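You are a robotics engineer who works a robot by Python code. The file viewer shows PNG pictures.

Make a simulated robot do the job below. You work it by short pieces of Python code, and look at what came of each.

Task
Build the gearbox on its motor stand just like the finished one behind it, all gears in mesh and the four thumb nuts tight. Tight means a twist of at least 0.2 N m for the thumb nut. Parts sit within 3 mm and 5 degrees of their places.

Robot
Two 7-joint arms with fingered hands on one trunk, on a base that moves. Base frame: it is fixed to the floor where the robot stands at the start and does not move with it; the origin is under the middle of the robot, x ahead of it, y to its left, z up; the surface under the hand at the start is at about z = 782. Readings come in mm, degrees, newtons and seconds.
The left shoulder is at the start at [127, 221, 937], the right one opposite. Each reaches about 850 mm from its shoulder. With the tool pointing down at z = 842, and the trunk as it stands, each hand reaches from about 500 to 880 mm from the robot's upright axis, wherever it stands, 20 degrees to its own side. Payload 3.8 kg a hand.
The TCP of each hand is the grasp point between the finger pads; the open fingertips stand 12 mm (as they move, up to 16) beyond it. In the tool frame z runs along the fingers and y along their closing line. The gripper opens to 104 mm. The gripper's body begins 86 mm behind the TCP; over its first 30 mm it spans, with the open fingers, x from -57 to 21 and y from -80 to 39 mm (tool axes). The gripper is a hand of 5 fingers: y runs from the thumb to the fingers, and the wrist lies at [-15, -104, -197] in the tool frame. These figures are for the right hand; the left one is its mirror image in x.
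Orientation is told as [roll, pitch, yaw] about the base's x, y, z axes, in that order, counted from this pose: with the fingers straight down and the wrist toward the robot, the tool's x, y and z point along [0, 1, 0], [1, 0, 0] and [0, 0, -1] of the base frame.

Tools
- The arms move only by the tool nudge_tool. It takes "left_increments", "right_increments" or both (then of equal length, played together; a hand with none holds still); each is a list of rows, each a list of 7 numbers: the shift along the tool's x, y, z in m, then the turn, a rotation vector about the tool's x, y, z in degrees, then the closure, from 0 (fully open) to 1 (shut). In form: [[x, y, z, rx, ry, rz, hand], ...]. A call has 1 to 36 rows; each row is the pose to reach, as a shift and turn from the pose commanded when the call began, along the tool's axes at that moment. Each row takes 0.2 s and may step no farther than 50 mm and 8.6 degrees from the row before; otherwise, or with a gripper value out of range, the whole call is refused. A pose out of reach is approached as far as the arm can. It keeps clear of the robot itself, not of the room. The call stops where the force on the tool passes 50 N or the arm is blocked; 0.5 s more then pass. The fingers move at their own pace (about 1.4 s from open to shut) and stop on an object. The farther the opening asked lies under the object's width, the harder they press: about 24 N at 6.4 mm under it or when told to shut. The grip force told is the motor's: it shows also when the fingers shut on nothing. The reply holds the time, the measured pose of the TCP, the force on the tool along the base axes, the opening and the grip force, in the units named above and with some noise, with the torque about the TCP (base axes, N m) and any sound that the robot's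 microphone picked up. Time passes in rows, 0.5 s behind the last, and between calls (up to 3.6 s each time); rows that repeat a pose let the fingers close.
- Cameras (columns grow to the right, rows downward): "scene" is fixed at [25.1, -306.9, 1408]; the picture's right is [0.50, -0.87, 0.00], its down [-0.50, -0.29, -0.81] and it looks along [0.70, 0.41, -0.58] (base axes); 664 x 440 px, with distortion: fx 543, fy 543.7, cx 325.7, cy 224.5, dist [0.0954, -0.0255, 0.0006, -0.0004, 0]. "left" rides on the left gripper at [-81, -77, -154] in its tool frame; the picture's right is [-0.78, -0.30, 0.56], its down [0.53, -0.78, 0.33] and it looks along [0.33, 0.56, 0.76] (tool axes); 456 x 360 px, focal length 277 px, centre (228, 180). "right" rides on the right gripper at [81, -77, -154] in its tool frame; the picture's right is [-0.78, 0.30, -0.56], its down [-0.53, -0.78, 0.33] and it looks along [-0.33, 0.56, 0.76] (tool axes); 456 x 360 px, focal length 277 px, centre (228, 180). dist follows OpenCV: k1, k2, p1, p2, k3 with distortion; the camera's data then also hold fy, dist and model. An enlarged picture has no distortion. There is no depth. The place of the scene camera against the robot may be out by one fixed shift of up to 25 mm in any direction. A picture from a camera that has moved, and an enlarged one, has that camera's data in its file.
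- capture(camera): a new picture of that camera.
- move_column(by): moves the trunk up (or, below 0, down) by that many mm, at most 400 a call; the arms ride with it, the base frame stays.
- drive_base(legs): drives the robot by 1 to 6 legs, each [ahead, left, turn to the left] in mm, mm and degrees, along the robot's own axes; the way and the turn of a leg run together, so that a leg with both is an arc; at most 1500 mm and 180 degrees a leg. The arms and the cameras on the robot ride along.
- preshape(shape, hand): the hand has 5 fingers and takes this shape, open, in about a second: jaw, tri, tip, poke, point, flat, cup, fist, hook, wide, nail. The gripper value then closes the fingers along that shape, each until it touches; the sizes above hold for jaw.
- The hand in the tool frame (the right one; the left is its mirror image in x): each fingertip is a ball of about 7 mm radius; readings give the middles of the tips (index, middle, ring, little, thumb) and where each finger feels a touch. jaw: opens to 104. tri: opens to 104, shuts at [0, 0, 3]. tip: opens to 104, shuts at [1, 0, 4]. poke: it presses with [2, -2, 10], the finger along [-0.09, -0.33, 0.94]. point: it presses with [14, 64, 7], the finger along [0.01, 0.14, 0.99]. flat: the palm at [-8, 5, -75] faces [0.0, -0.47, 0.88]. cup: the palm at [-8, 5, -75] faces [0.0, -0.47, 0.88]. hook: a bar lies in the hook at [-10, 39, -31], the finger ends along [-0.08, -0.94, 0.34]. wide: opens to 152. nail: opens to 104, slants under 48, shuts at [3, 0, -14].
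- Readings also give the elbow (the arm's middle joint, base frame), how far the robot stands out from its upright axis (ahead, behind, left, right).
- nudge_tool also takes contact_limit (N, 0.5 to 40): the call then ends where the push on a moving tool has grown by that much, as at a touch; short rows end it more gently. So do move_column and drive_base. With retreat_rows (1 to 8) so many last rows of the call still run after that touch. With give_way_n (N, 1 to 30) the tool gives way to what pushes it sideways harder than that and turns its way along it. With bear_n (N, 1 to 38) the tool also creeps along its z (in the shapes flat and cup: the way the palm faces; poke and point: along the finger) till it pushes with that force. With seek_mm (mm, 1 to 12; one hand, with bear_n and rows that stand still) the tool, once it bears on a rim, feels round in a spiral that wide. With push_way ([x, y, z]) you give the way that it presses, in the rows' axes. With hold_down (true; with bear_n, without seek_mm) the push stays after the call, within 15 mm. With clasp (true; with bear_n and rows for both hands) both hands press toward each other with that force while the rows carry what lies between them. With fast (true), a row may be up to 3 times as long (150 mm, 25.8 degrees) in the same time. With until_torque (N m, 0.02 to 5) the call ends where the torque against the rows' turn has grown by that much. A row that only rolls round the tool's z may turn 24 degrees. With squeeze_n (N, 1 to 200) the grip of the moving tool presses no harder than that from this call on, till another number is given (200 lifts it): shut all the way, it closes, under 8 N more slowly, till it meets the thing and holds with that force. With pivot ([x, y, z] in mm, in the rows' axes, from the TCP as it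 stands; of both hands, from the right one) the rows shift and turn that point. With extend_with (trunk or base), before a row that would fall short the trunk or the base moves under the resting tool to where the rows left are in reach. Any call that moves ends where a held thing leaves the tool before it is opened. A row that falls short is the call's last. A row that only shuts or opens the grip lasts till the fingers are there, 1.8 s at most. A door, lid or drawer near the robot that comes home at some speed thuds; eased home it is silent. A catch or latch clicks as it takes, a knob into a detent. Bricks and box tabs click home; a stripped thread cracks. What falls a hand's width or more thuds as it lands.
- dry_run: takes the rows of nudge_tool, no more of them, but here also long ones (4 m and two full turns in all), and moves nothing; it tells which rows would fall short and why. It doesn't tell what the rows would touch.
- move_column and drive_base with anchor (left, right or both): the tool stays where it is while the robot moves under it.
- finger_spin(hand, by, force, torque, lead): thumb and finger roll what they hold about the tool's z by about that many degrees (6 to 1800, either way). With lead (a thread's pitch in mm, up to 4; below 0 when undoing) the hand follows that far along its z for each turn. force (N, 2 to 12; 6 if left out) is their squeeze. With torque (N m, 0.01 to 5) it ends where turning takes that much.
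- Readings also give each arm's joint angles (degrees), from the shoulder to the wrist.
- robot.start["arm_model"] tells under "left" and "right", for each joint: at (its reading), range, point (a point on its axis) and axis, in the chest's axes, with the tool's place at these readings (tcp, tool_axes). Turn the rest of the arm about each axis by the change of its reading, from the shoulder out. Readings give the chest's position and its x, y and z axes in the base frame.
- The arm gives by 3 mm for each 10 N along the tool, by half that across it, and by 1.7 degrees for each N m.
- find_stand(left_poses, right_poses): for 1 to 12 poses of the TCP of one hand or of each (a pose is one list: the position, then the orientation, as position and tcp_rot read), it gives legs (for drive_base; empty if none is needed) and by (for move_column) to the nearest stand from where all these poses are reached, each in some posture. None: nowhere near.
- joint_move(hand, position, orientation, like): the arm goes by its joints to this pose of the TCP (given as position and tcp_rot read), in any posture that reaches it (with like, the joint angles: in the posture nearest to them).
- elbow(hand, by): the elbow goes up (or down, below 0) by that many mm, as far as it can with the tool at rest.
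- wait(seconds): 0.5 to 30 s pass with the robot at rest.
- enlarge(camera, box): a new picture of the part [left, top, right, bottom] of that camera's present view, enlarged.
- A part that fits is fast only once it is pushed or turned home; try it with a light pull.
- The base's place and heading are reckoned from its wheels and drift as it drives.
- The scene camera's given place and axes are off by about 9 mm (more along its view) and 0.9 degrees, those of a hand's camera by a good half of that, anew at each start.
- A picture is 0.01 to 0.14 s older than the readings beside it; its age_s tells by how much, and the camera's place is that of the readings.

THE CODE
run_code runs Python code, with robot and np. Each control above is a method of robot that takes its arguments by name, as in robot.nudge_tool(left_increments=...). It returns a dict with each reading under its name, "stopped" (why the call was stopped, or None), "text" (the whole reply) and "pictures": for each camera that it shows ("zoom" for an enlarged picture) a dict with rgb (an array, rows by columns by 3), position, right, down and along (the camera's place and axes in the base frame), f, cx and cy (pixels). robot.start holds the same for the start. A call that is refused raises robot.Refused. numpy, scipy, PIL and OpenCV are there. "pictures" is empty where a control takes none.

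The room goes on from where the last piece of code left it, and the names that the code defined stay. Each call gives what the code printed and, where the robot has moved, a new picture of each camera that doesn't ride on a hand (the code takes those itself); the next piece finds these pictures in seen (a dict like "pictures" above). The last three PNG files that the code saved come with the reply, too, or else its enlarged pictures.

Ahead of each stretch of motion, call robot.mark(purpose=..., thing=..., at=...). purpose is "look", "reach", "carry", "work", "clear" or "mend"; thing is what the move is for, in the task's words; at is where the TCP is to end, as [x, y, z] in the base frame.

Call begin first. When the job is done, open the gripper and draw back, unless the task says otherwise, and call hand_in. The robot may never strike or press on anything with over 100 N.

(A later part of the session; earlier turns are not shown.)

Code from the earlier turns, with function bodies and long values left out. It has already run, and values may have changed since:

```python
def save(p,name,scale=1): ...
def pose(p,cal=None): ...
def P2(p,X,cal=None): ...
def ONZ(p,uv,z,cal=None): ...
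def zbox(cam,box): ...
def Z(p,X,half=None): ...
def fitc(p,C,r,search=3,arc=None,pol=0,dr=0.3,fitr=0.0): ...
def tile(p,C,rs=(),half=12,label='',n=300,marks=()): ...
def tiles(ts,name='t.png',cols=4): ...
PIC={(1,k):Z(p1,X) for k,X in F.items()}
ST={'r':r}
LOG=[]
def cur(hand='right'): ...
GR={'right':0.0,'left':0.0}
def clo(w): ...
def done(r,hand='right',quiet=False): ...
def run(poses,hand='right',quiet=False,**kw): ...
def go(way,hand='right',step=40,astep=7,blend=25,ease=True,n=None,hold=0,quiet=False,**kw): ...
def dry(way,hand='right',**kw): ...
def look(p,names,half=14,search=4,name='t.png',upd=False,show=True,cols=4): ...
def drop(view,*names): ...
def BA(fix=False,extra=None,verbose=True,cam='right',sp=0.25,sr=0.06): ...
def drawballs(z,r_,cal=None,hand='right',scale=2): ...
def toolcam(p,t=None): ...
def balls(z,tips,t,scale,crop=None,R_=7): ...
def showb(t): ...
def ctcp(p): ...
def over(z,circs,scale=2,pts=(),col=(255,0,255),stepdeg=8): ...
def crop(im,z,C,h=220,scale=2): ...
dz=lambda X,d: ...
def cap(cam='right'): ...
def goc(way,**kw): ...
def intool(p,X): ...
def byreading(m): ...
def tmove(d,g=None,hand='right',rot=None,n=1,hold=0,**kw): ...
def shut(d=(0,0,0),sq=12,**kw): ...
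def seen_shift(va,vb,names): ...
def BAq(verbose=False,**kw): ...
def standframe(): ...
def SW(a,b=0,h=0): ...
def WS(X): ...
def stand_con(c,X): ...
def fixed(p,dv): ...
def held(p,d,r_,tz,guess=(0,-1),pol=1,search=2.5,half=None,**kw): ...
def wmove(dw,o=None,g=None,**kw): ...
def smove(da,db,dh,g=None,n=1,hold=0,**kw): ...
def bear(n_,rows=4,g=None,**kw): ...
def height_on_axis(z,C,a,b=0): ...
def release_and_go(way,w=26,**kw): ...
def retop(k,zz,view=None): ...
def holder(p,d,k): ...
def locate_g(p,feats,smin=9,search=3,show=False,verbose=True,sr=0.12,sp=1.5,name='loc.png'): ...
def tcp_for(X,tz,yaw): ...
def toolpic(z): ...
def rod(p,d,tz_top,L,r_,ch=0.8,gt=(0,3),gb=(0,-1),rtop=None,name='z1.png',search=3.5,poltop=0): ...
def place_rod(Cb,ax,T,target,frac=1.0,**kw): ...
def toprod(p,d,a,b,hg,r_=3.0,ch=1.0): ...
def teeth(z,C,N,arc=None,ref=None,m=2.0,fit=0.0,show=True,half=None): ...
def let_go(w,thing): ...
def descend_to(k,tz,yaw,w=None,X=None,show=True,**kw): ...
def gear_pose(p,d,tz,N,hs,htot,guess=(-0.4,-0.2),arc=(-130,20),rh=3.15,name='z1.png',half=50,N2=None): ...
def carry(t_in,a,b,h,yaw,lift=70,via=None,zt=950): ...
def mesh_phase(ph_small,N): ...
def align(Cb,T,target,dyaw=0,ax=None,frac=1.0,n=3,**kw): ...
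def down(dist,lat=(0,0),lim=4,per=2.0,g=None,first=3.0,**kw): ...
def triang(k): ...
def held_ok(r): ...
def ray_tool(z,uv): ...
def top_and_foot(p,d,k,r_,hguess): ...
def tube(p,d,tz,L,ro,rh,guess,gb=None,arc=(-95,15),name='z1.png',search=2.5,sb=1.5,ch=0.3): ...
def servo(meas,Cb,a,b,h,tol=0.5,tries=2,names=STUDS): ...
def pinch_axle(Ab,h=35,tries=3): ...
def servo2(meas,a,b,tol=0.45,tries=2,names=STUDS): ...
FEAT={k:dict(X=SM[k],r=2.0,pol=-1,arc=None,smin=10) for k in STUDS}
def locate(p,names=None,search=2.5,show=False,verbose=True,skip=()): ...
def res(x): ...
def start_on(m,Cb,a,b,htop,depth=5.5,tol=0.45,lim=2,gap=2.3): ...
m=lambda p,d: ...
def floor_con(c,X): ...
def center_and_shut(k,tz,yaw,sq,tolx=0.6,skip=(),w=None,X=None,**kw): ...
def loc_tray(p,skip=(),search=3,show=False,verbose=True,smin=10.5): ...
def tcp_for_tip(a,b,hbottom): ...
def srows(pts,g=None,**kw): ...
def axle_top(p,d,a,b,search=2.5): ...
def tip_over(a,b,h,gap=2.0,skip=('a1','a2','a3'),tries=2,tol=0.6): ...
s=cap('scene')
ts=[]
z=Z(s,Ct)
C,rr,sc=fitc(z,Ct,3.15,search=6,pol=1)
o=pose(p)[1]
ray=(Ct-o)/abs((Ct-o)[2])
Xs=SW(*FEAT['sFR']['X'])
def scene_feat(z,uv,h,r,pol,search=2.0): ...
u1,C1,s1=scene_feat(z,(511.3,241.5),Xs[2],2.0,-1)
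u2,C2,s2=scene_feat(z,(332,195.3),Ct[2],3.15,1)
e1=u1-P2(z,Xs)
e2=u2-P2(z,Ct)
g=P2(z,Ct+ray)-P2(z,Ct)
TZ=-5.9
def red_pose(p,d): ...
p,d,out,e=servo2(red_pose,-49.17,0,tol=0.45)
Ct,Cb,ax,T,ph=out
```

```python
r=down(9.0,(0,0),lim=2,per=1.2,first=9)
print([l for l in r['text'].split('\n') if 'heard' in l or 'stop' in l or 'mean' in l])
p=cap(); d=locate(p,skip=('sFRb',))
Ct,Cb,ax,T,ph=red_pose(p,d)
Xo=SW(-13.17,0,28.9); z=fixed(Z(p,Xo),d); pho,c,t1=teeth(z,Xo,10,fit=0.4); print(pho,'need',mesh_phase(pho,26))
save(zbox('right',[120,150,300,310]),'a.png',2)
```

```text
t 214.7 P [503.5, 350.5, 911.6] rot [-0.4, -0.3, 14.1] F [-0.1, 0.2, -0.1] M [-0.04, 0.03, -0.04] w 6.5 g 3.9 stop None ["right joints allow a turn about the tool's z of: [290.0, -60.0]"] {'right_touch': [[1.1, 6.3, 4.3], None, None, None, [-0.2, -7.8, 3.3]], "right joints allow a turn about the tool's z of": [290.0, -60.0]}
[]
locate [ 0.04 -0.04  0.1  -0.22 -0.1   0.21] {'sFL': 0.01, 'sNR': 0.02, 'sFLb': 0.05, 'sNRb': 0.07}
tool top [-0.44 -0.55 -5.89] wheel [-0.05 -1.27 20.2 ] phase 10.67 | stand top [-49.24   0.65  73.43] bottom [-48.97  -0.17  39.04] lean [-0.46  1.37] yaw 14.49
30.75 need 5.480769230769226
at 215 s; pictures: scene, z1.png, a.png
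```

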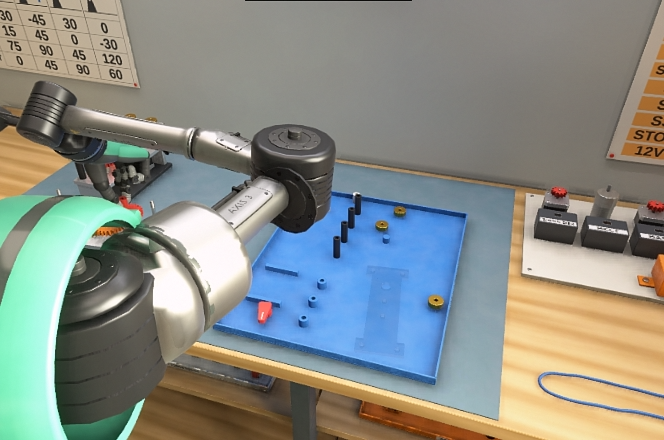

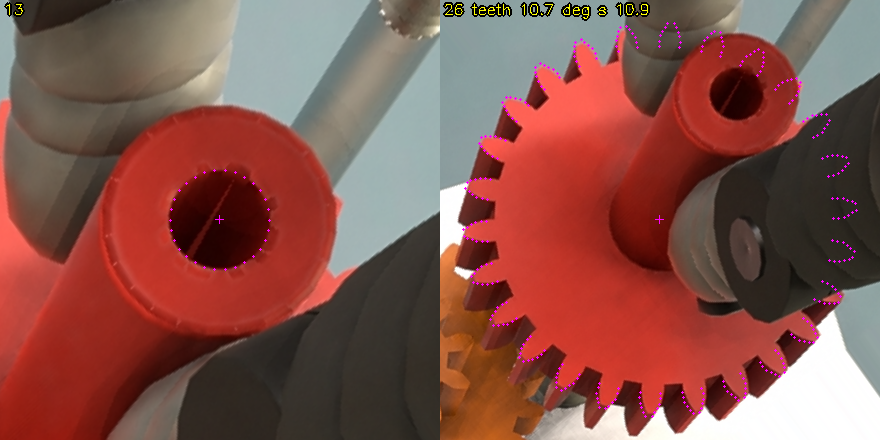

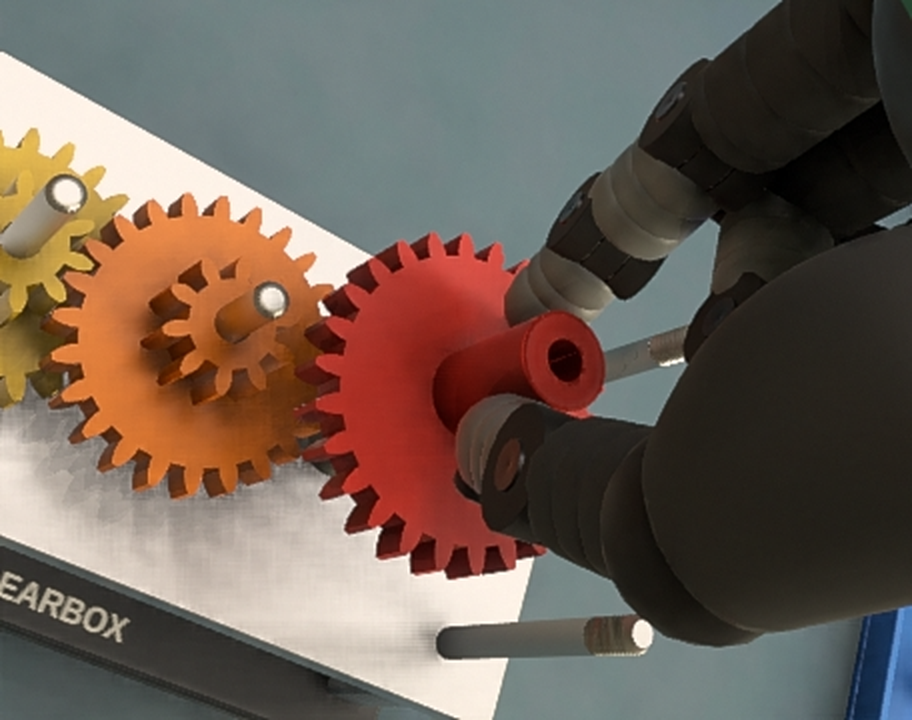

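```python
def helix(dz,dyaw,n,lat=(0,0),g=None,zs=None,ys=None,**kw):
    """down by dz (world), turning by dyaw about the upright through the TCP"""
    Rt=cur()[1]; g=GR['right'] if g is None else g; l=SW(lat[0],lat[1],0)-SW(0,0,0)
    zs=np.linspace(0,1,n+1)[1:] if zs is None else zs; ys=np.linspace(0,1,n+1)[1:] if ys is None else ys
    rows=[list(map(float,np.r_[Rt.T@(l*y_+[0,0,-dz*z_])/1000,Rt.T@np.array([0,0,dyaw*y_]),g])) for z_,y_ in zip(zs,ys)]
    r=robot.nudge_tool(right_increments=rows,**kw); GR['right']=g; return done(r)
def heard(r): print([l[:90] for l in r['text'].split('\n') if 'heard' in l or 'stopped' in l or 'right_mean' in l])
r=helix(8.6,-4.5,8,ys=[0.2,0.4,0.6,0.8,1,1,1,1],contact_limit=2,squeeze_n=2); heard(r)
p=cap(); d=locate(p,skip=('sFRb',))
Ct,Cb,ax,T,ph=red_pose(p,d)
Xo=SW(-13.17,0,28.9); z=fixed(Z(p,Xo),d); pho,c,t1=teeth(z,Xo,10,fit=0.4,arc=(-150,90)); print(pho,'need',mesh_phase(pho,26))
save(zbox('right',[140,190,230,270]),'a.png',2)
```

```text
t 216.6 P [503.9, 349.3, 902.9] rot [-0.2, -0.3, 9.3] F [-0.8, 0.1, 0.5] M [0.02, 0.01, 0.02] w 4.8 g 1.6 stop None ["right joints allow a turn about the tool's z of: [280.0, -70.0]"] {'right_touch': [[1.2, 6.0, 3.9], None, None, None, [-0.3, -8.3, 3.9]], "right joints allow a turn about the tool's z of": [280.0, -70.0]}
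[]
locate [ 0.01  0.07  0.07  0.78 -0.57  0.67] {'sFL': 0.01, 'sFLb': 0.08, 'sNRb': 0.02}
tool top [ 0.05 -1.02 -5.9 ] wheel [ 0.39 -1.77 20.2 ] phase 6.35 | stand top [-49.18   0.98  64.78] bottom [-48.84   0.07  30.4 ] lean [-0.57  1.52] yaw 9.89
30.75 need 5.480769230769226
at 217 s; pictures: scene, z1.png, a.png
```

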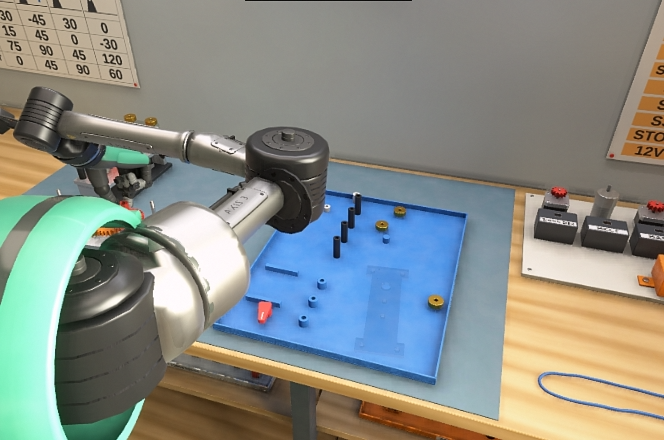

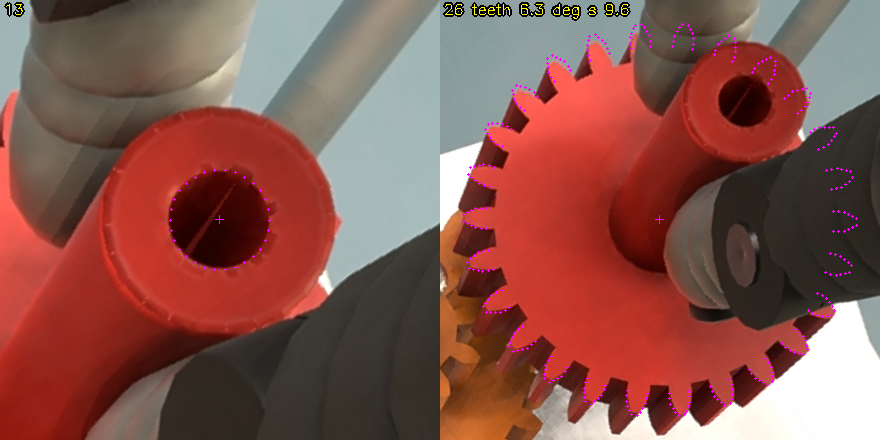

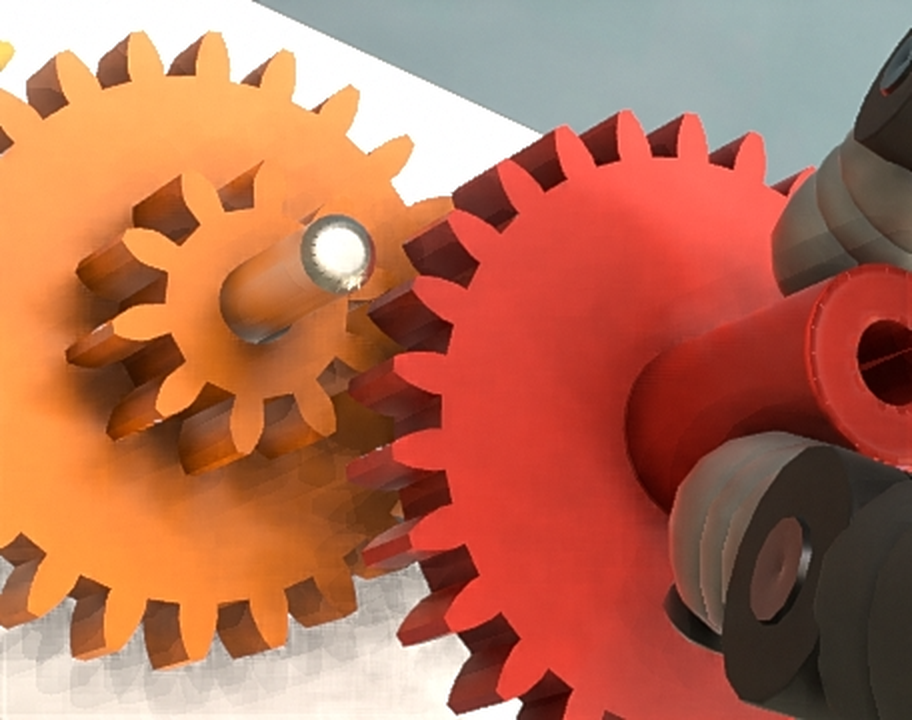

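```python
r=helix(4.2,-0.6,4,contact_limit=1.5); heard(r)
p=cap(); d=locate(p,skip=('sFRb',))
Ct,Cb,ax,T,ph=red_pose(p,d)
save(zbox('right',[140,190,230,270]),'a.png',2)
```

```text
t 217.9 P [503.2, 349.3, 898.6] rot [-0.3, -0.3, 8.8] F [-0.2, 0.1, 0.2] M [0.01, 0.0, 0.0] w 4.8 g 2.1 stop None ["right joints allow a turn about the tool's z of: [280.0, -70.0]", 'heard: pop'] {'right_touch': [[0.7, 6.1, 4.9], None, None, None, [-0.9, -7.5, 3.4]], "right joints allow a turn about the tool's z of": [280.0, -70.0]}
['heard: pop']
locate [ 0.03  0.1  -0.03  0.74  0.48 -0.44] {'sFL': 0.02, 'sFLb': 0.08, 'sNRb': 0.03}
tool top [ 0.15 -1.09 -5.9 ] wheel [ 0.45 -1.65 20.2 ] phase 5.19 | stand top [-48.93   0.24  60.59] bottom [-48.67  -0.41  26.2 ] lean [-0.43  1.08] yaw 9.33
at 218 s; pictures: scene, z1.png, a.png
```

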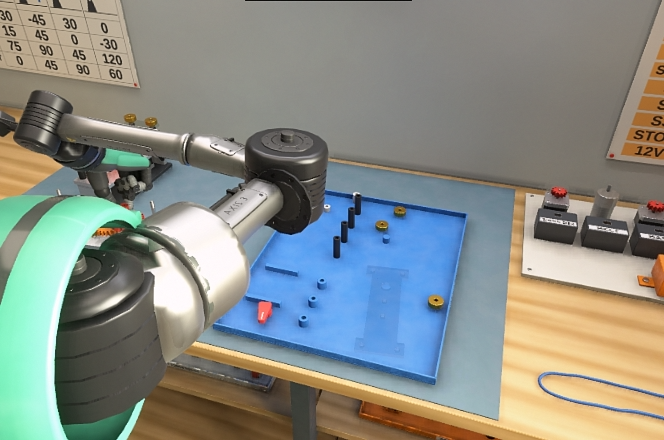

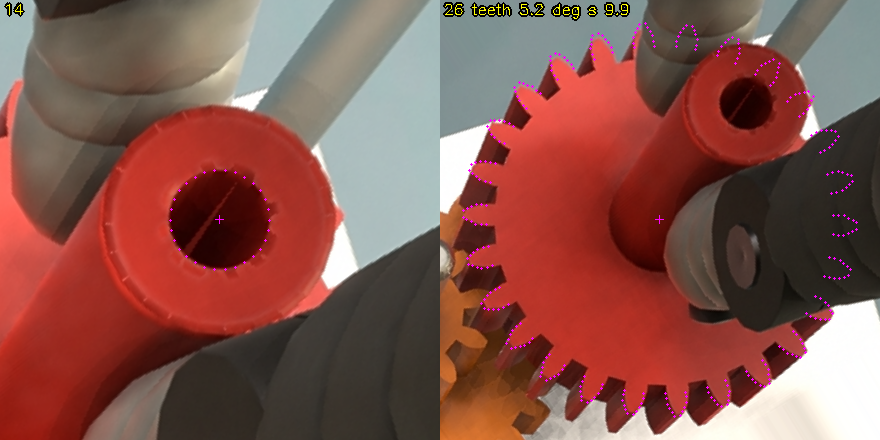

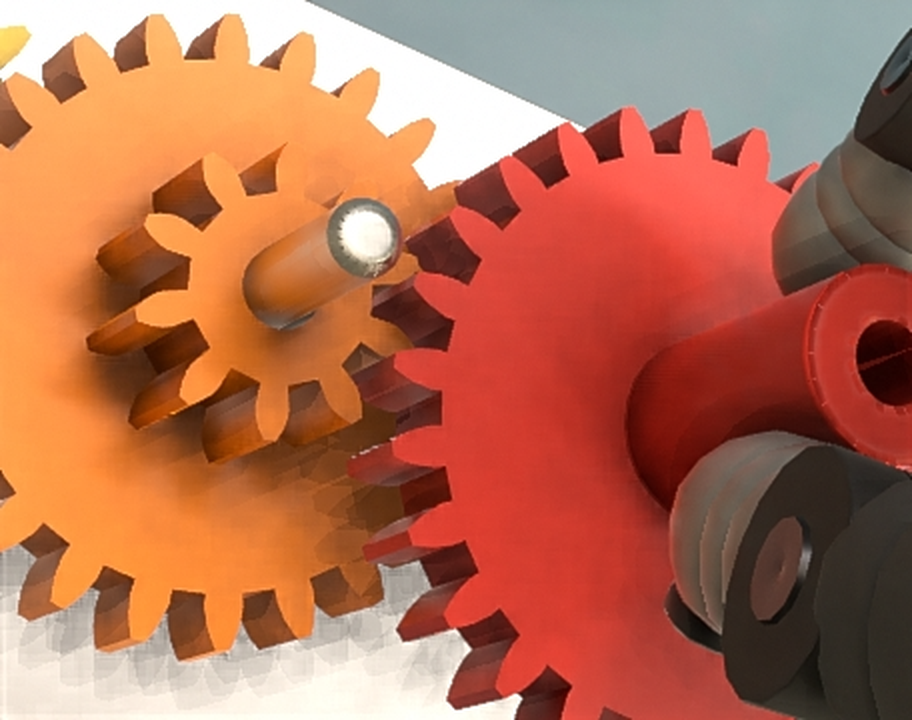

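```python
axle_top(p,d,-13.17,0); axle_top(p,d,20.83,0)
robot.mark(purpose="mend",thing="axle 3, to be pressed home",at=(cur()[0]+SW(-0.5,6,19)-SW(0,0,0)).tolist())
r=srows([(0,0.2,2),(0,0.3,6),(0,0.3,12),(0,0.3,18),(0,0.3,22),(0,1.5,23.5),(-0.4,6.2,23.0)]); heard(r)
p=cap(); d=locate(p,skip=('sFRb',))
Ct,Cb,ax,T,ph=red_pose(p,d)
axle_top(p,d,-13.17,0)
save(zbox('right',[120,150,300,310]),'a.png',2)
```

```text
axle top [-13.12   0.02  44.4 ] cap [-12.73  -0.06  45.4 ] 8.4
axle top [20.92  0.03 44.4 ] cap [21.01 -0.06 45.4 ] 10.1
t 219.7 P [509.7, 351.9, 923.1] rot [-0.5, -0.2, 8.9] F [0.1, 0.4, -0.6] M [0.0, 0.0, 0.03] w 4.8 g 1.9 stop None ["right joints allow a turn about the tool's z of: [280.0, -70.0]"] {'right_touch': [[0.6, 5.6, 4.9], None, None, None, [0.1, -8.3, 3.6]], "right joints allow a turn about the tool's z of": [280.0, -70.0]}
[]
locate [-0.03  0.07  0.05  1.05  0.37  0.7 ] {'sFL': 0.02, 'sFR': 0.04, 'sNR': 0.03, 'sFLb': 0.07, 'sNRb': 0.04}
tool top [ 0.14 -1.01 -5.9 ] wheel [ 0.47 -1.77 20.2 ] phase 5.48 | stand top [-49.29   7.59  83.62] bottom [-48.99   6.68  49.23] lean [-0.5   1.51] yaw 9.35
axle top [-13.09   0.06  44.4 ] cap [-12.72   0.03  45.4 ] 9.1
at 220 s; pictures: scene, z1.png, a.png
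```

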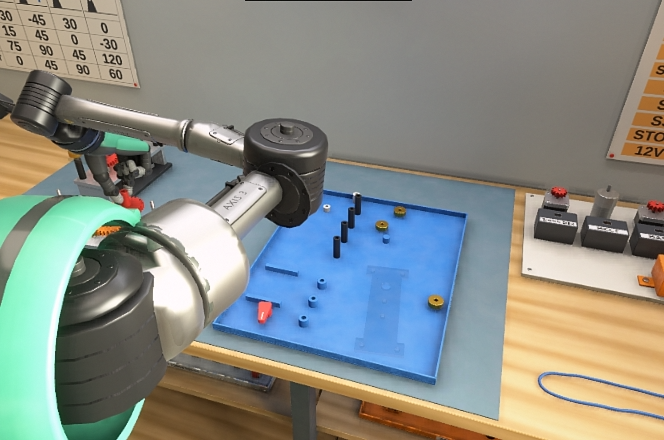

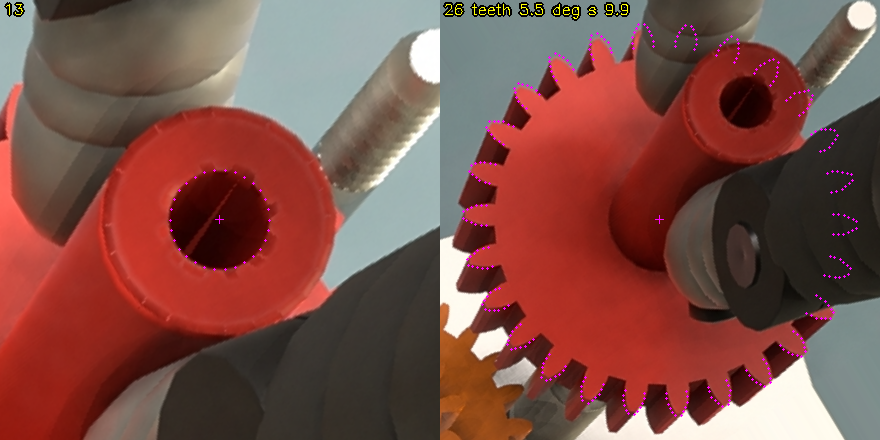

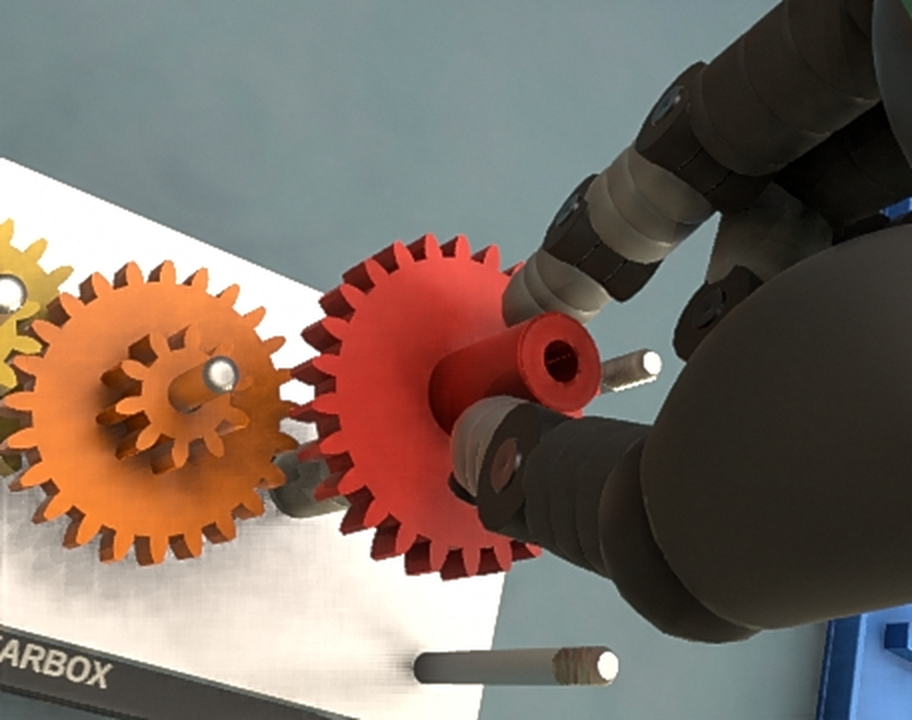

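```python
r=down(8.5,(0,0),lim=3.2,per=1.0,first=9,squeeze_n=8); heard(r)
p=cap(); d=locate(p,skip=('sFRb',))
Ct,Cb,ax,T,ph=red_pose(p,d)
if 'snap' not in r['text'] and WS(Cb)[2]>43.5:
    r=bear(6,rows=5); heard(r)
    p=cap(); d=locate(p,skip=('sFRb',))
    Ct,Cb,ax,T,ph=red_pose(p,d)
```

```text
t 221.9 P [510.3, 351.9, 917.7] rot [-0.3, -0.3, 8.8] F [0.1, -0.3, 1.7] M [0.0, -0.02, -0.03] w 6.0 g 8.0 stop stopped in row 8 (right hand): the force on the tool changed by as much as was asked; the commanded pose now lies on the row's line, as far along as the tool got ["right joints allow a turn about the tool's z of: [280.0, -70.0]", 'heard: snap', "stopped in row 8 (right hand): the force on the tool changed by as much as was asked; the commanded pose now lies on the row's line, as far along as the tool got"] {'right_touch': [[0.9, 5.6, 3.5], None, None, None, [1.1, -7.9, 3.9]], "right joints allow a turn about the tool's z of": [280.0, -70.0]}
['heard: snap', 'stopped in row 8 (right hand): the force on the tool changed by as much as was asked; the ']
locate [ 0.01  0.06  0.04  1.26 -0.37  0.99] {'sFL': 0.01, 'sFR': 0.06, 'sNR': 0.07, 'sFLb': 0.03, 'sNRb': 0.05}
tool top [ 0.08 -0.38 -5.9 ] wheel [ 0.21 -1.17 20.2 ] phase 3.75 | stand top [-48.13   7.75  78.93] bottom [-48.07   6.76  44.55] lean [-0.1   1.66] yaw 9.32
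at 222 s; pictures: scene, z1.png
```

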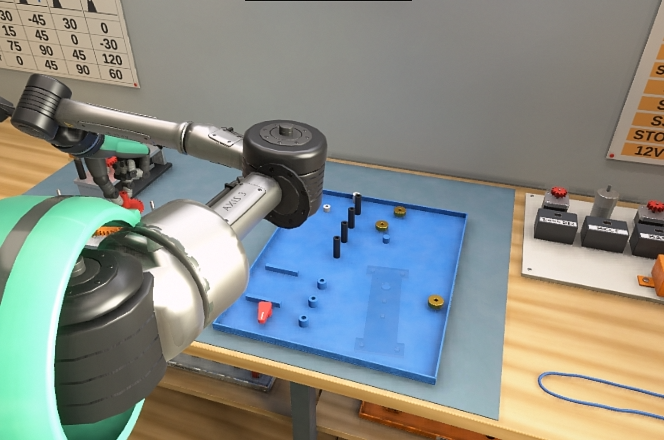

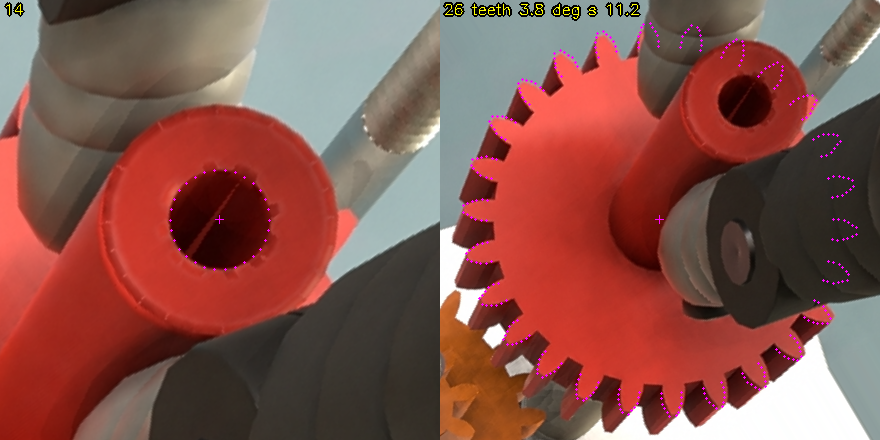

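```python
robot.mark(purpose="carry",thing="red gear",at=(cur()[0]+SW(-1.1,-6.8,-4)-SW(0,0,0)).tolist())
r=srows([(0,0,2.5),(-0.2,-1.5,4.3),(-0.7,-6.2,4.0)],squeeze_n=2); heard(r)
TZ=-6.1
p=cap(); d=locate(p,skip=('sFRb',))
Ct,Cb,ax,T,ph=red_pose(p,d)
def scene_height(Ct,p,r_=3.15,ref='sFR',off=(3.49,-25.46)):
    s=cap('scene'); z=Z(s,Ct); Xs=SW(*FEAT[ref]['X']); o=pose(p)[1]; ray=(Ct-o)/abs((Ct-o)[2])
    u1,C1,s1=scene_feat(z,P2(z,Xs)+off,Xs[2],2.0,-1); e1=u1-P2(z,Xs)
    u2,C2,s2=scene_feat(z,P2(z,Ct)+e1,Ct[2],r_,1); e2=u2-P2(z,Ct); g=P2(z,Ct+ray)-P2(z,Ct)
    k=(e2-e1)@g/(g@g); print(e1,e2,round(s1,1),round(s2,1),'mm down %.2f'%k,'resid px',(e2-e1)-g*k)
    tiles([tile(z,C1,[2.0],half=8),tile(z,C2,[r_],half=12)],'t.png'); return k
k=scene_height(Ct,p)
```

```text
t 222.9 P [503.7, 349.1, 921.1] rot [-0.3, -0.3, 8.8] F [1.0, -0.6, -0.3] M [0.01, 0.0, 0.0] w 7.6 g 2.0 stop None ["right joints allow a turn about the tool's z of: [280.0, -70.0]"] {'right_touch': [[1.9, 6.1, 3.9], None, None, None, [-0.9, -8.2, 3.9]], "right joints allow a turn about the tool's z of": [280.0, -70.0]}
[]
locate [ 0.07  0.1   0.11  0.68 -0.57  0.33] {'sFL': 0.01, 'sFR': 0.02, 'sNR': 0.02, 'sFLb': 0.05, 'sNRb': 0.08}
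tool top [-0.08 -0.7  -6.1 ] wheel [ 0.18 -1.07 20.  ] phase 4.33 | stand top [-50.5    0.52  82.77] bottom [-50.31   0.16  48.38] lean [-0.31  0.6 ] yaw 9.35
[  3.29 -25.04] [  4.65 -25.38] 8.2 10.8 mm down 0.21 resid px [ 0.57 -0.86]
at 223 s; pictures: scene, z1.png, t.png
```

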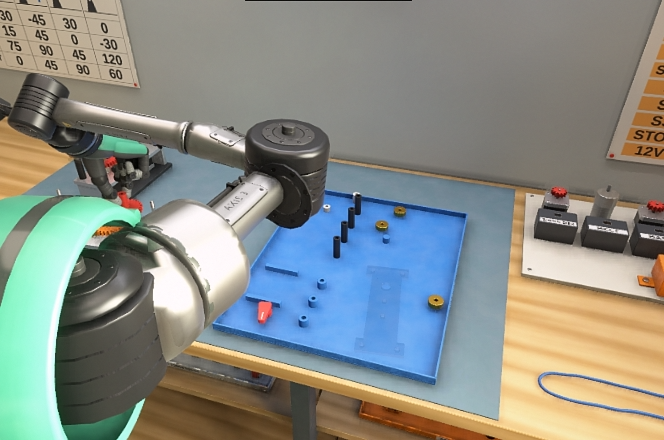

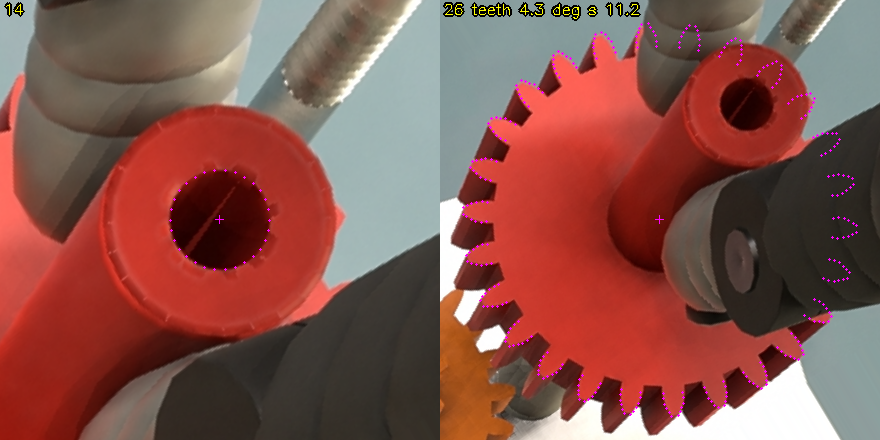

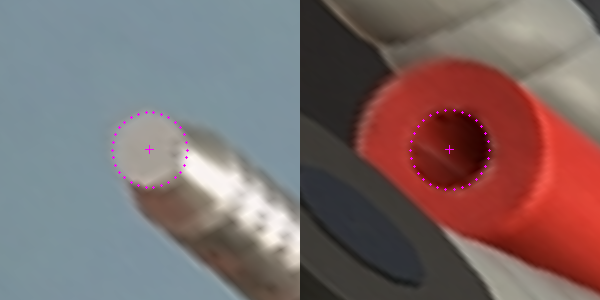

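```python
TZ=-5.9
r=helix(1.8,0,1,lat=(0.5,-0.2)); heard(r)
p=cap(); d=locate(p,skip=('sFRb',))
Ct,Cb,ax,T,ph=red_pose(p,d)
e=np.array([-49.17,0,0])-WS(Cb)
if np.linalg.norm(e[:2])<0.6:
    r=helix(WS(Cb)[2]-40.9,0,5,lat=(0.5*e[0],0.5*e[1]),ys=[1,1,1,1,1],contact_limit=1.8); heard(r)
    p=cap(); d=locate(p,skip=('sFRb',))
    Ct,Cb,ax,T,ph=red_pose(p,d)
Xo=SW(-13.17,0,28.9); z=fixed(Z(p,Xo),d); pho,c,t1=teeth(z,Xo,10,fit=0.4,arc=(-150,90)); print(pho,'need',mesh_phase(pho,26))
```

```text
t 223.5 P [504.0, 350.7, 919.2] rot [-0.4, -0.3, 8.8] F [0.0, 0.2, 0.0] M [0.03, 0.02, 0.01] w 5.2 g 1.3 stop None ["right joints allow a turn about the tool's z of: [280.0, -70.0]"] {'right_touch': [[1.5, 6.2, 5.4], None, None, None, [0.0, -7.6, 4.1]], "right joints allow a turn about the tool's z of": [280.0, -70.0]}
[]
locate [-0.    0.11  0.17  1.24  0.03 -0.71] {'sFL': 0.01, 'sFR': 0.06, 'sNR': 0.09, 'sFLb': 0.03, 'sNRb': 0.06}
tool top [ 0.08 -0.97 -5.9 ] wheel [ 0.34 -1.33 20.2 ] phase 6.35 | stand top [-48.78   0.47  80.84] bottom [-48.66   0.07  46.44] lean [-0.21  0.68] yaw 9.31
t 225.0 P [504.1, 349.6, 913.3] rot [-0.4, -0.3, 8.8] F [0.6, -0.1, -0.1] M [-0.02, 0.03, 0.02] w 5.2 g 1.9 stop None ["right joints allow a turn about the tool's z of: [280.0, -70.0]"] {'right_touch': [[0.7, 5.7, 4.5], None, None, None, [0.3, -7.9, 4.4]], "right joints allow a turn about the tool's z of": [280.0, -70.0]}
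[]
locate [ 0.02  0.05 -0.02  0.4   0.35  0.26] {'sFL': 0.01, 'sFLb': 0.04, 'sNRb': 0.01}
tool top [-0.17 -0.97 -5.9 ] wheel [ 0.65 -1.04 20.2 ] phase 6.35 | stand top [-50.21   0.12  74.55] bottom [-49.36   0.22  40.16] lean [-1.41 -0.17] yaw 9.32
30.75 need 5.480769230769226
at 225 s; pictures: scene, z1.png
```

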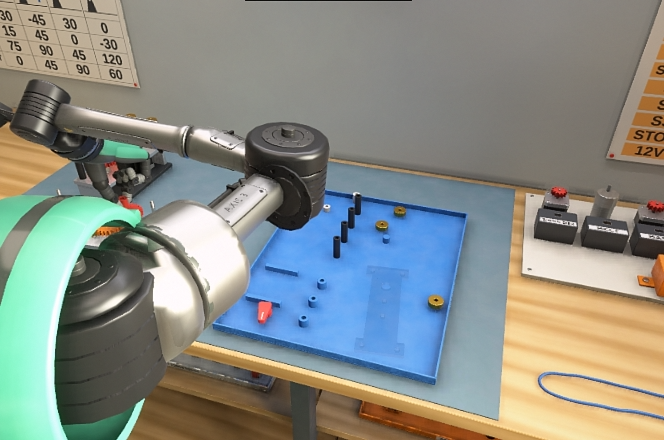

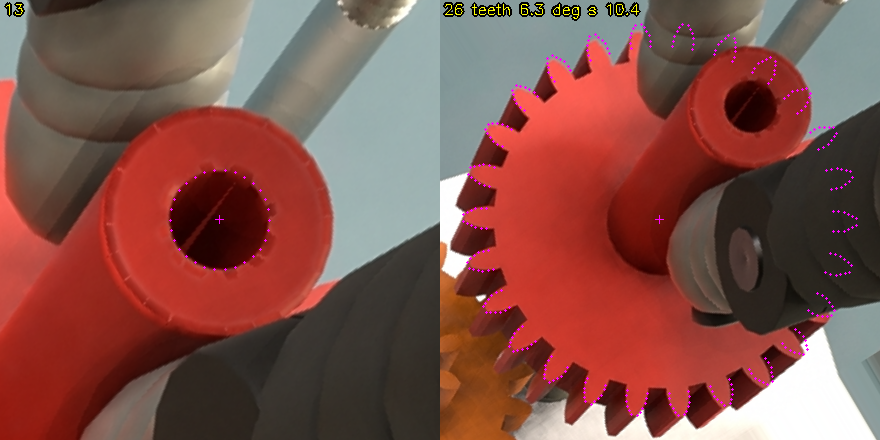

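```python
r=let_go(26,"red gear"); heard(r)
p=cap(); d=locate(p,skip=('sFRb',))
for h in (54.4,63):
    X=SW(-49.17,0,h); z=fixed(Z(p,X),d); C,rr,s=fitc(z,X,3.15,search=2,pol=1); print(h,WS(C),s,height_on_axis(z,C,-49.17))
save(zbox('right',[120,150,300,310]),'a.png',2)
```

```text
t 226.5 P [504.2, 349.8, 913.5] rot [-0.3, -0.2, 8.8] F [0.6, 0.2, 0.3] M [0.02, 0.01, 0.0] w 28.3 g 0.0 stop None ["right joints allow a turn about the tool's z of: [280.0, -70.0]", 'heard: pop'] {'right_mean force': [-0.04, 0.17, -0.2], "right joints allow a turn about the tool's z of": [280.0, -70.0]}
['right_mean force: [-0.04, 0.17, -0.2]', 'heard: pop']
locate [ 0.01  0.06 -0.02  0.39  0.14  0.39] {'sFL': 0.01, 'sFLb': 0.04, 'sNRb': 0.01}
54.4 [-48.18  -0.01  54.4 ] 15.427985 [-48.85   0.46  53.17]
63 [-51.63   1.51  63.  ] 5.4652586 [-49.27  -0.14  66.98]
at 227 s; pictures: scene, a.png
```

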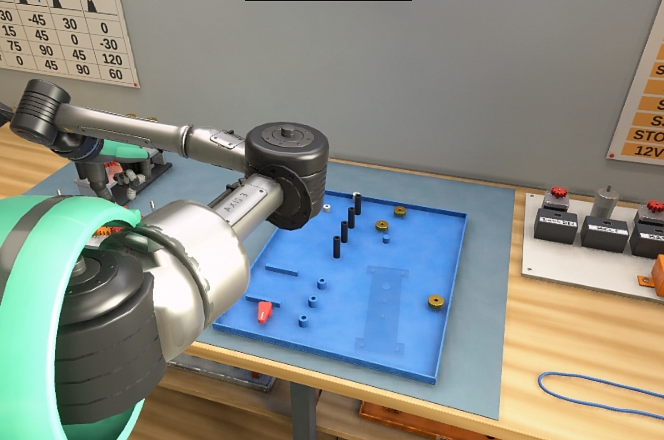

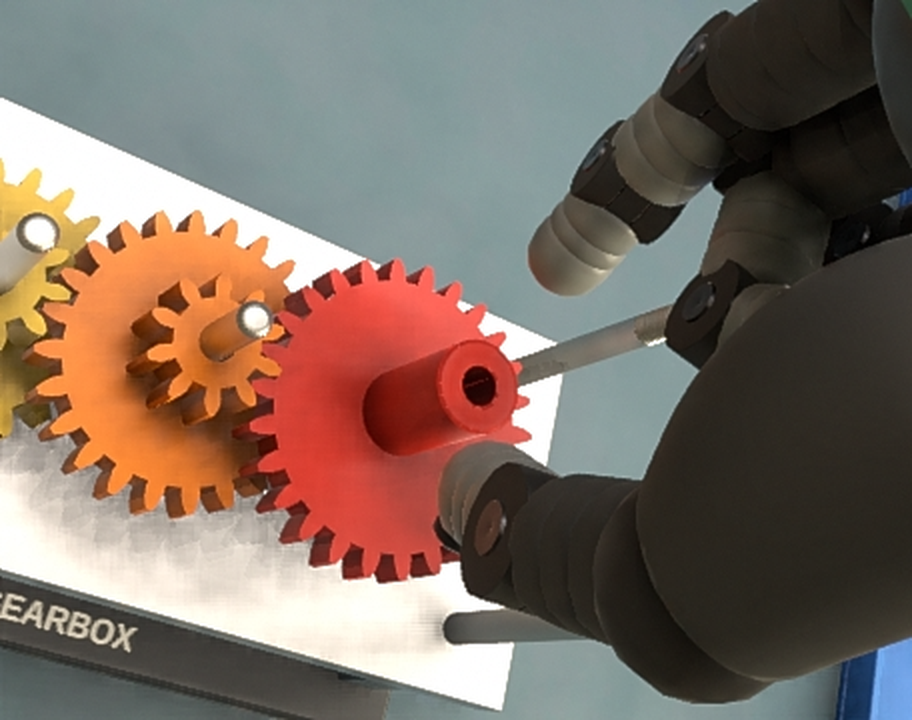

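```python
ts=[]
for a in (20.83,-13.17): 
    w,t=axle_top(p,d,a,0); ts.append(t)
X=SW(-49.17,0,54.4); z=fixed(Z(p,X),d); Ct,rr,s=fitc(z,X,3.15,search=2,pol=1); ts.append(tile(z,Ct,[3.15,7.5],half=10))
k=scene_height(Ct,p)
Xw=SW(-49.17,0,28.3); z2=fixed(Z(p,Xw,half=58),d); ph,c,t=teeth(z2,Xw,26,fit=1.2,arc=(-170,30)); print('wheel',WS(c),ph)
Xo=SW(-13.17,0,28.9); z=fixed(Z(p,Xo),d); pho,c,t1=teeth(z,Xo,10,fit=0.6,arc=(-150,90)); print(pho,WS(c),'need',mesh_phase(pho,26))
tiles(ts,'b.png'); tiles([t,t1],'z1.png')
save(zbox('right',[160,205,210,245]),'a.png',2)
```

```text
axle top [20.91  0.02 44.4 ] cap [21.08 -0.03 45.4 ] 10.0
axle top [-13.12   0.02  44.4 ] cap [-12.69  -0.05  45.4 ] 8.8
[  3.38 -25.66] [  5.41 -26.34] 7.6 3.7 mm down 0.29 resid px [ 1.06 -1.41]
wheel [-48.1   -0.08  28.3 ] 6.346153846153847
30.75 [-13.3   -0.25  28.9 ] need 5.480769230769226
at 227 s; pictures: b.png, z1.png, a.png
```

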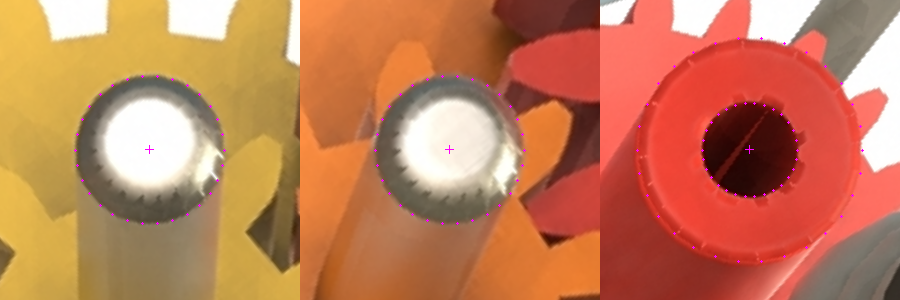

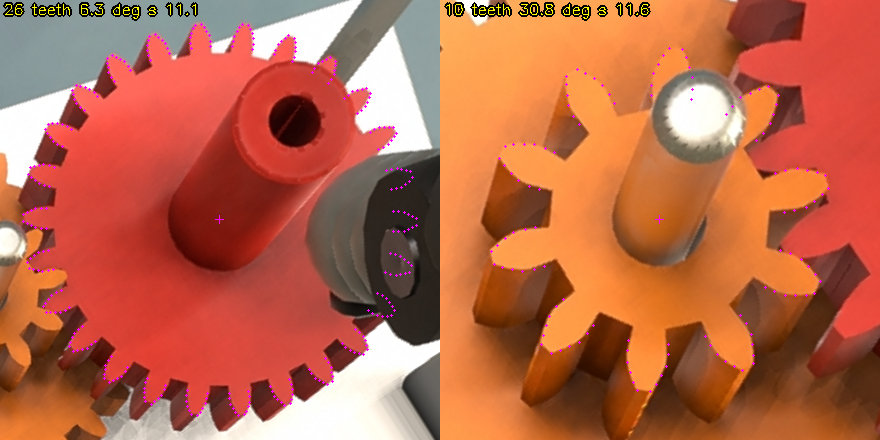

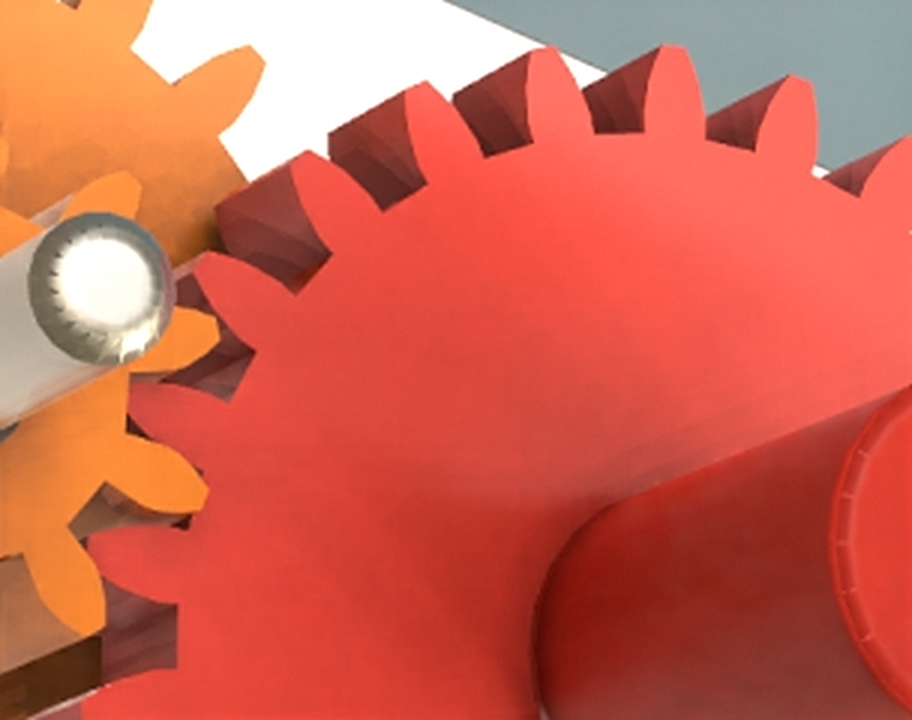

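```python
print([k for k in PIC.keys() if isinstance(k,str)])
save(PIC['ptr'],'a.png',2); save(PIC['ptr2'],'b.png',2)
```

```text
['ptr', 'red', 'orange', 'platefar', 'ptr2']
at 227 s; pictures: a.png, b.png
```

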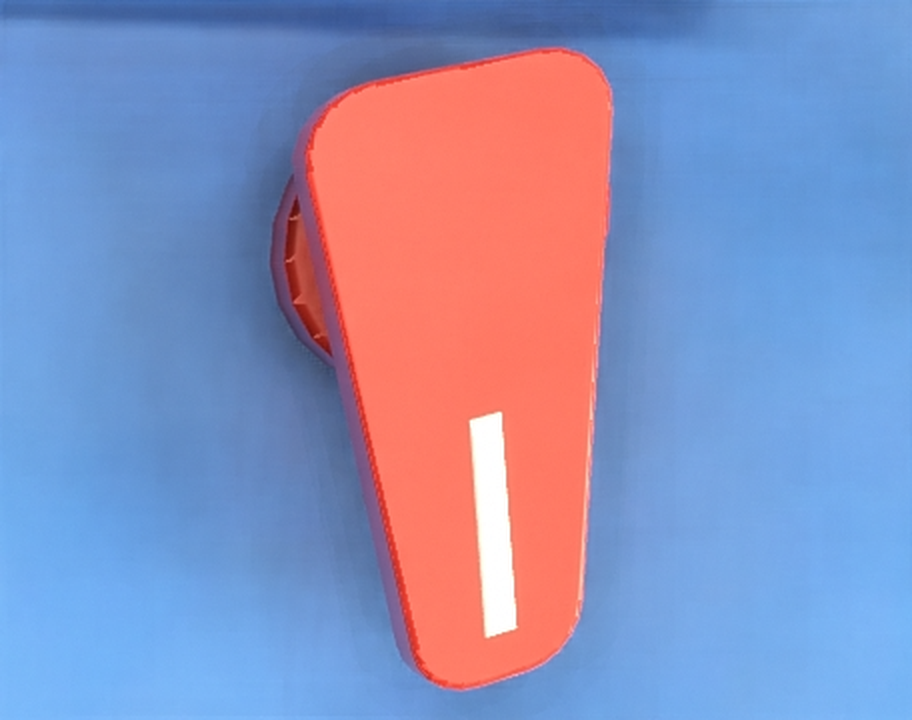

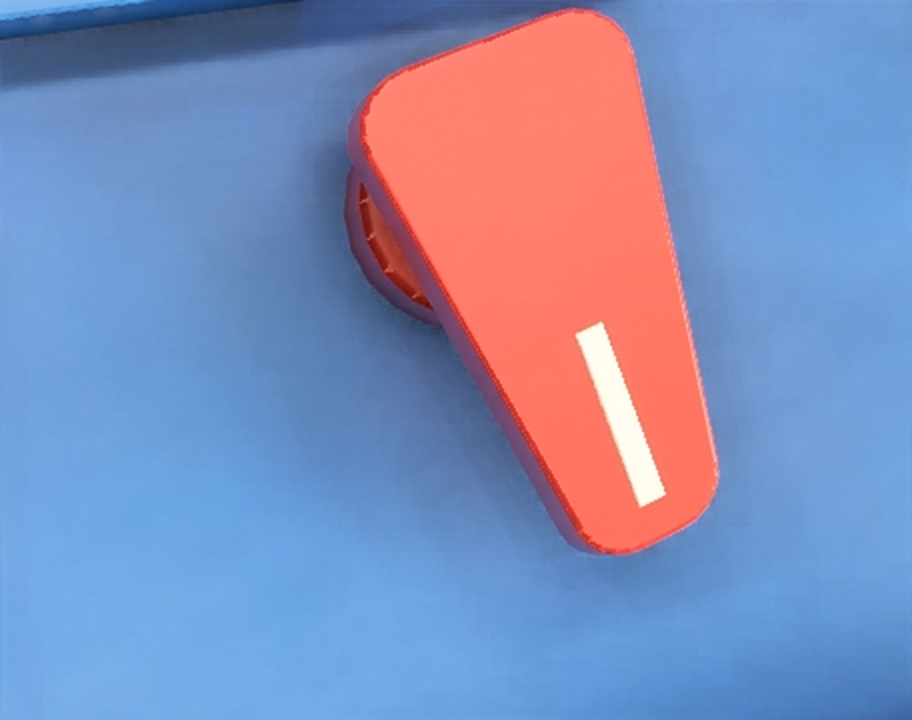

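```python
for i,l in enumerate(LOG):
    if i and abs(l['chest position'][2]-LOG[i-1]['chest position'][2])>3:
        k=LOG[i-1]; print(i,l['clock'],'chest',k['chest position'],l['chest position'],'P',k['right_position'],l['right_position'],k['right_tcp_rot'],l['right_tcp_rot'],'L',k['left_position'],l['left_position'],'\n   ',k['chest axes'][0],l['chest axes'][0],k['right_joint angles'],l['right_joint angles'])
for i in range(90,112):
    l=LOG[i]; print(i,l['clock'],l['right_position'],l['right_tcp_rot'],l['right_force'],l['right_gripper_width'],l['right_gripper_force'],[x for x in l['text'].split('\n') if 'heard' in x])
s=cap('scene'); save(Z(s,SW(-49,0,40)),'a.png',1.5)
```

```text
49 108.4 chest [17.3, 139.1, 1176.0] [17.0, 138.1, 1179.4] P [742.2, -95.1, 797.7] [492.8, 380.7, 914.4] [-0.1, 0.1, -0.1] [0.2, -0.1, 17.8] L [290.0, 617.4, 1041.4] [290.2, 617.3, 1041.4] 
    [0.8795, 0.4617, -0.1153] [0.8797, 0.4619, -0.113] [89.2, 74.6, -111.1, 78.3, -119.7, 33.8, -125.4] [97.1, 23.2, -100.8, 98.9, -128.9, 78.9, -86.9]
63 127.5 chest [16.9, 138.0, 1179.4] [16.5, 139.1, 1175.5] P [559.9, 81.4, 828.2] [563.3, 81.3, 805.6] [-0.1, 0.1, 6.2] [-0.1, 0.0, 6.2] L [290.1, 617.3, 1041.4] [290.0, 617.4, 1041.4] 
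    [0.8797, 0.4618, -0.113] [0.8795, 0.4618, -0.1146] [89.1, 75.3, -109.4, 122.7, -146.7, 63.0, -90.7] [90.5, 73.2, -114.1, 120.2, -149.1, 60.5, -87.7]
87 173.2 chest [17.7, 138.8, 1176.5] [35.9, 149.4, 1115.5] P [796.2, -38.7, 941.6] [799.2, -38.9, 882.5] [0.2, 0.3, -13.7] [-0.1, 0.2, -14.0] L [291.4, 617.3, 1040.9] [291.1, 616.9, 1041.4] 
    [0.8796, 0.4618, -0.1143] [0.87, 0.4568, -0.1854] [94.2, 64.6, -92.3, 71.5, -119.7, 62.6, -122.9] [80.2, 67.6, -66.9, 77.6, -127.8, 69.4, -125.2]
90 176.5 [849.7, -69.9, 811.5] [0.0, -0.3, -13.9] [0.1, 0.1, 0.9] 25.4 0.2 []
91 177.1 [847.6, -69.1, 814.2] [-0.1, -0.3, -13.9] [0.4, 0.3, 0.1] 25.4 0.1 []
92 178.2 [847.7, -69.4, 813.9] [-0.1, -0.3, -13.9] [-0.3, -0.7, 0.4] 12.8 3.8 []
93 182.3 [503.5, 348.6, 935.9] [0.0, 0.1, 10.7] [0.2, -0.3, -0.2] 5.6 3.7 []
94 183.5 [503.2, 348.4, 922.4] [-0.2, -2.1, 10.7] [0.1, -0.5, -0.6] 5.6 3.7 []
95 185.8 [502.3, 349.6, 911.3] [-0.3, -2.1, 10.7] [-0.5, 0.0, -0.4] 3.9 3.9 []
96 187.5 [502.4, 349.6, 911.5] [-0.2, -2.1, 10.7] [-1.0, 0.0, 0.4] 25.0 0.1 []
97 189.3 [476.0, 362.3, 894.6] [-0.3, -2.1, 10.7] [0.0, 0.4, -1.7] 24.7 0.1 []
98 191.2 [480.9, 366.6, 892.9] [-0.2, -2.1, 10.7] [0.4, 0.2, -0.6] 24.6 0.0 ['heard: pop']
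99 192.4 [483.4, 371.4, 943.8] [-0.3, -0.3, 14.0] [-0.2, -0.4, -0.6] 24.6 0.0 []
100 193.4 [471.6, 379.4, 904.1] [-0.4, -0.4, 14.1] [0.0, 0.3, -0.7] 24.6 0.1 []
101 193.7 [471.6, 379.3, 904.2] [-0.4, -0.4, 14.0] [0.4, 0.0, -0.2] 24.6 0.1 []
102 195.8 [473.4, 379.7, 899.7] [-0.4, -0.5, 14.0] [-1.2, -1.0, 1.2] 24.6 0.1 ['heard: pop']
103 197.3 [500.4, 347.7, 916.2] [-0.3, -0.3, 14.1] [-0.1, 0.4, -0.1] 24.2 0.1 []
104 198.3 [503.1, 350.0, 893.1] [-0.3, -0.3, 14.1] [0.2, 0.3, 0.5] 24.2 0.0 []
105 199.4 [503.2, 349.9, 893.2] [-0.3, -0.3, 14.1] [-0.3, 0.4, -0.3] 8.1 9.6 []
106 201.8 [502.7, 350.5, 925.5] [-0.4, -0.4, 14.0] [0.7, -0.5, 0.2] 8.0 9.9 []
107 203.0 [497.4, 386.1, 921.3] [-0.3, -0.3, 13.9] [0.5, -0.3, -0.7] 4.9 16.3 []
108 205.3 [499.9, 386.7, 917.6] [-0.3, -0.4, 14.0] [2.0, 0.1, 2.1] 4.9 16.1 []
109 206.6 [499.5, 386.3, 915.6] [-0.4, -0.5, 14.0] [0.9, 1.4, 5.5] 6.1 16.6 ['heard: snap']
110 208.3 [508.5, 349.1, 919.6] [-0.4, -0.4, 13.9] [0.4, 0.5, -0.2] 6.6 16.4 []
111 209.9 [509.1, 349.4, 918.8] [-0.4, -0.3, 14.0] [0.1, 0.0, 0.6] 6.6 16.2 ['heard: snap']
at 227 s; pictures: a.png
```

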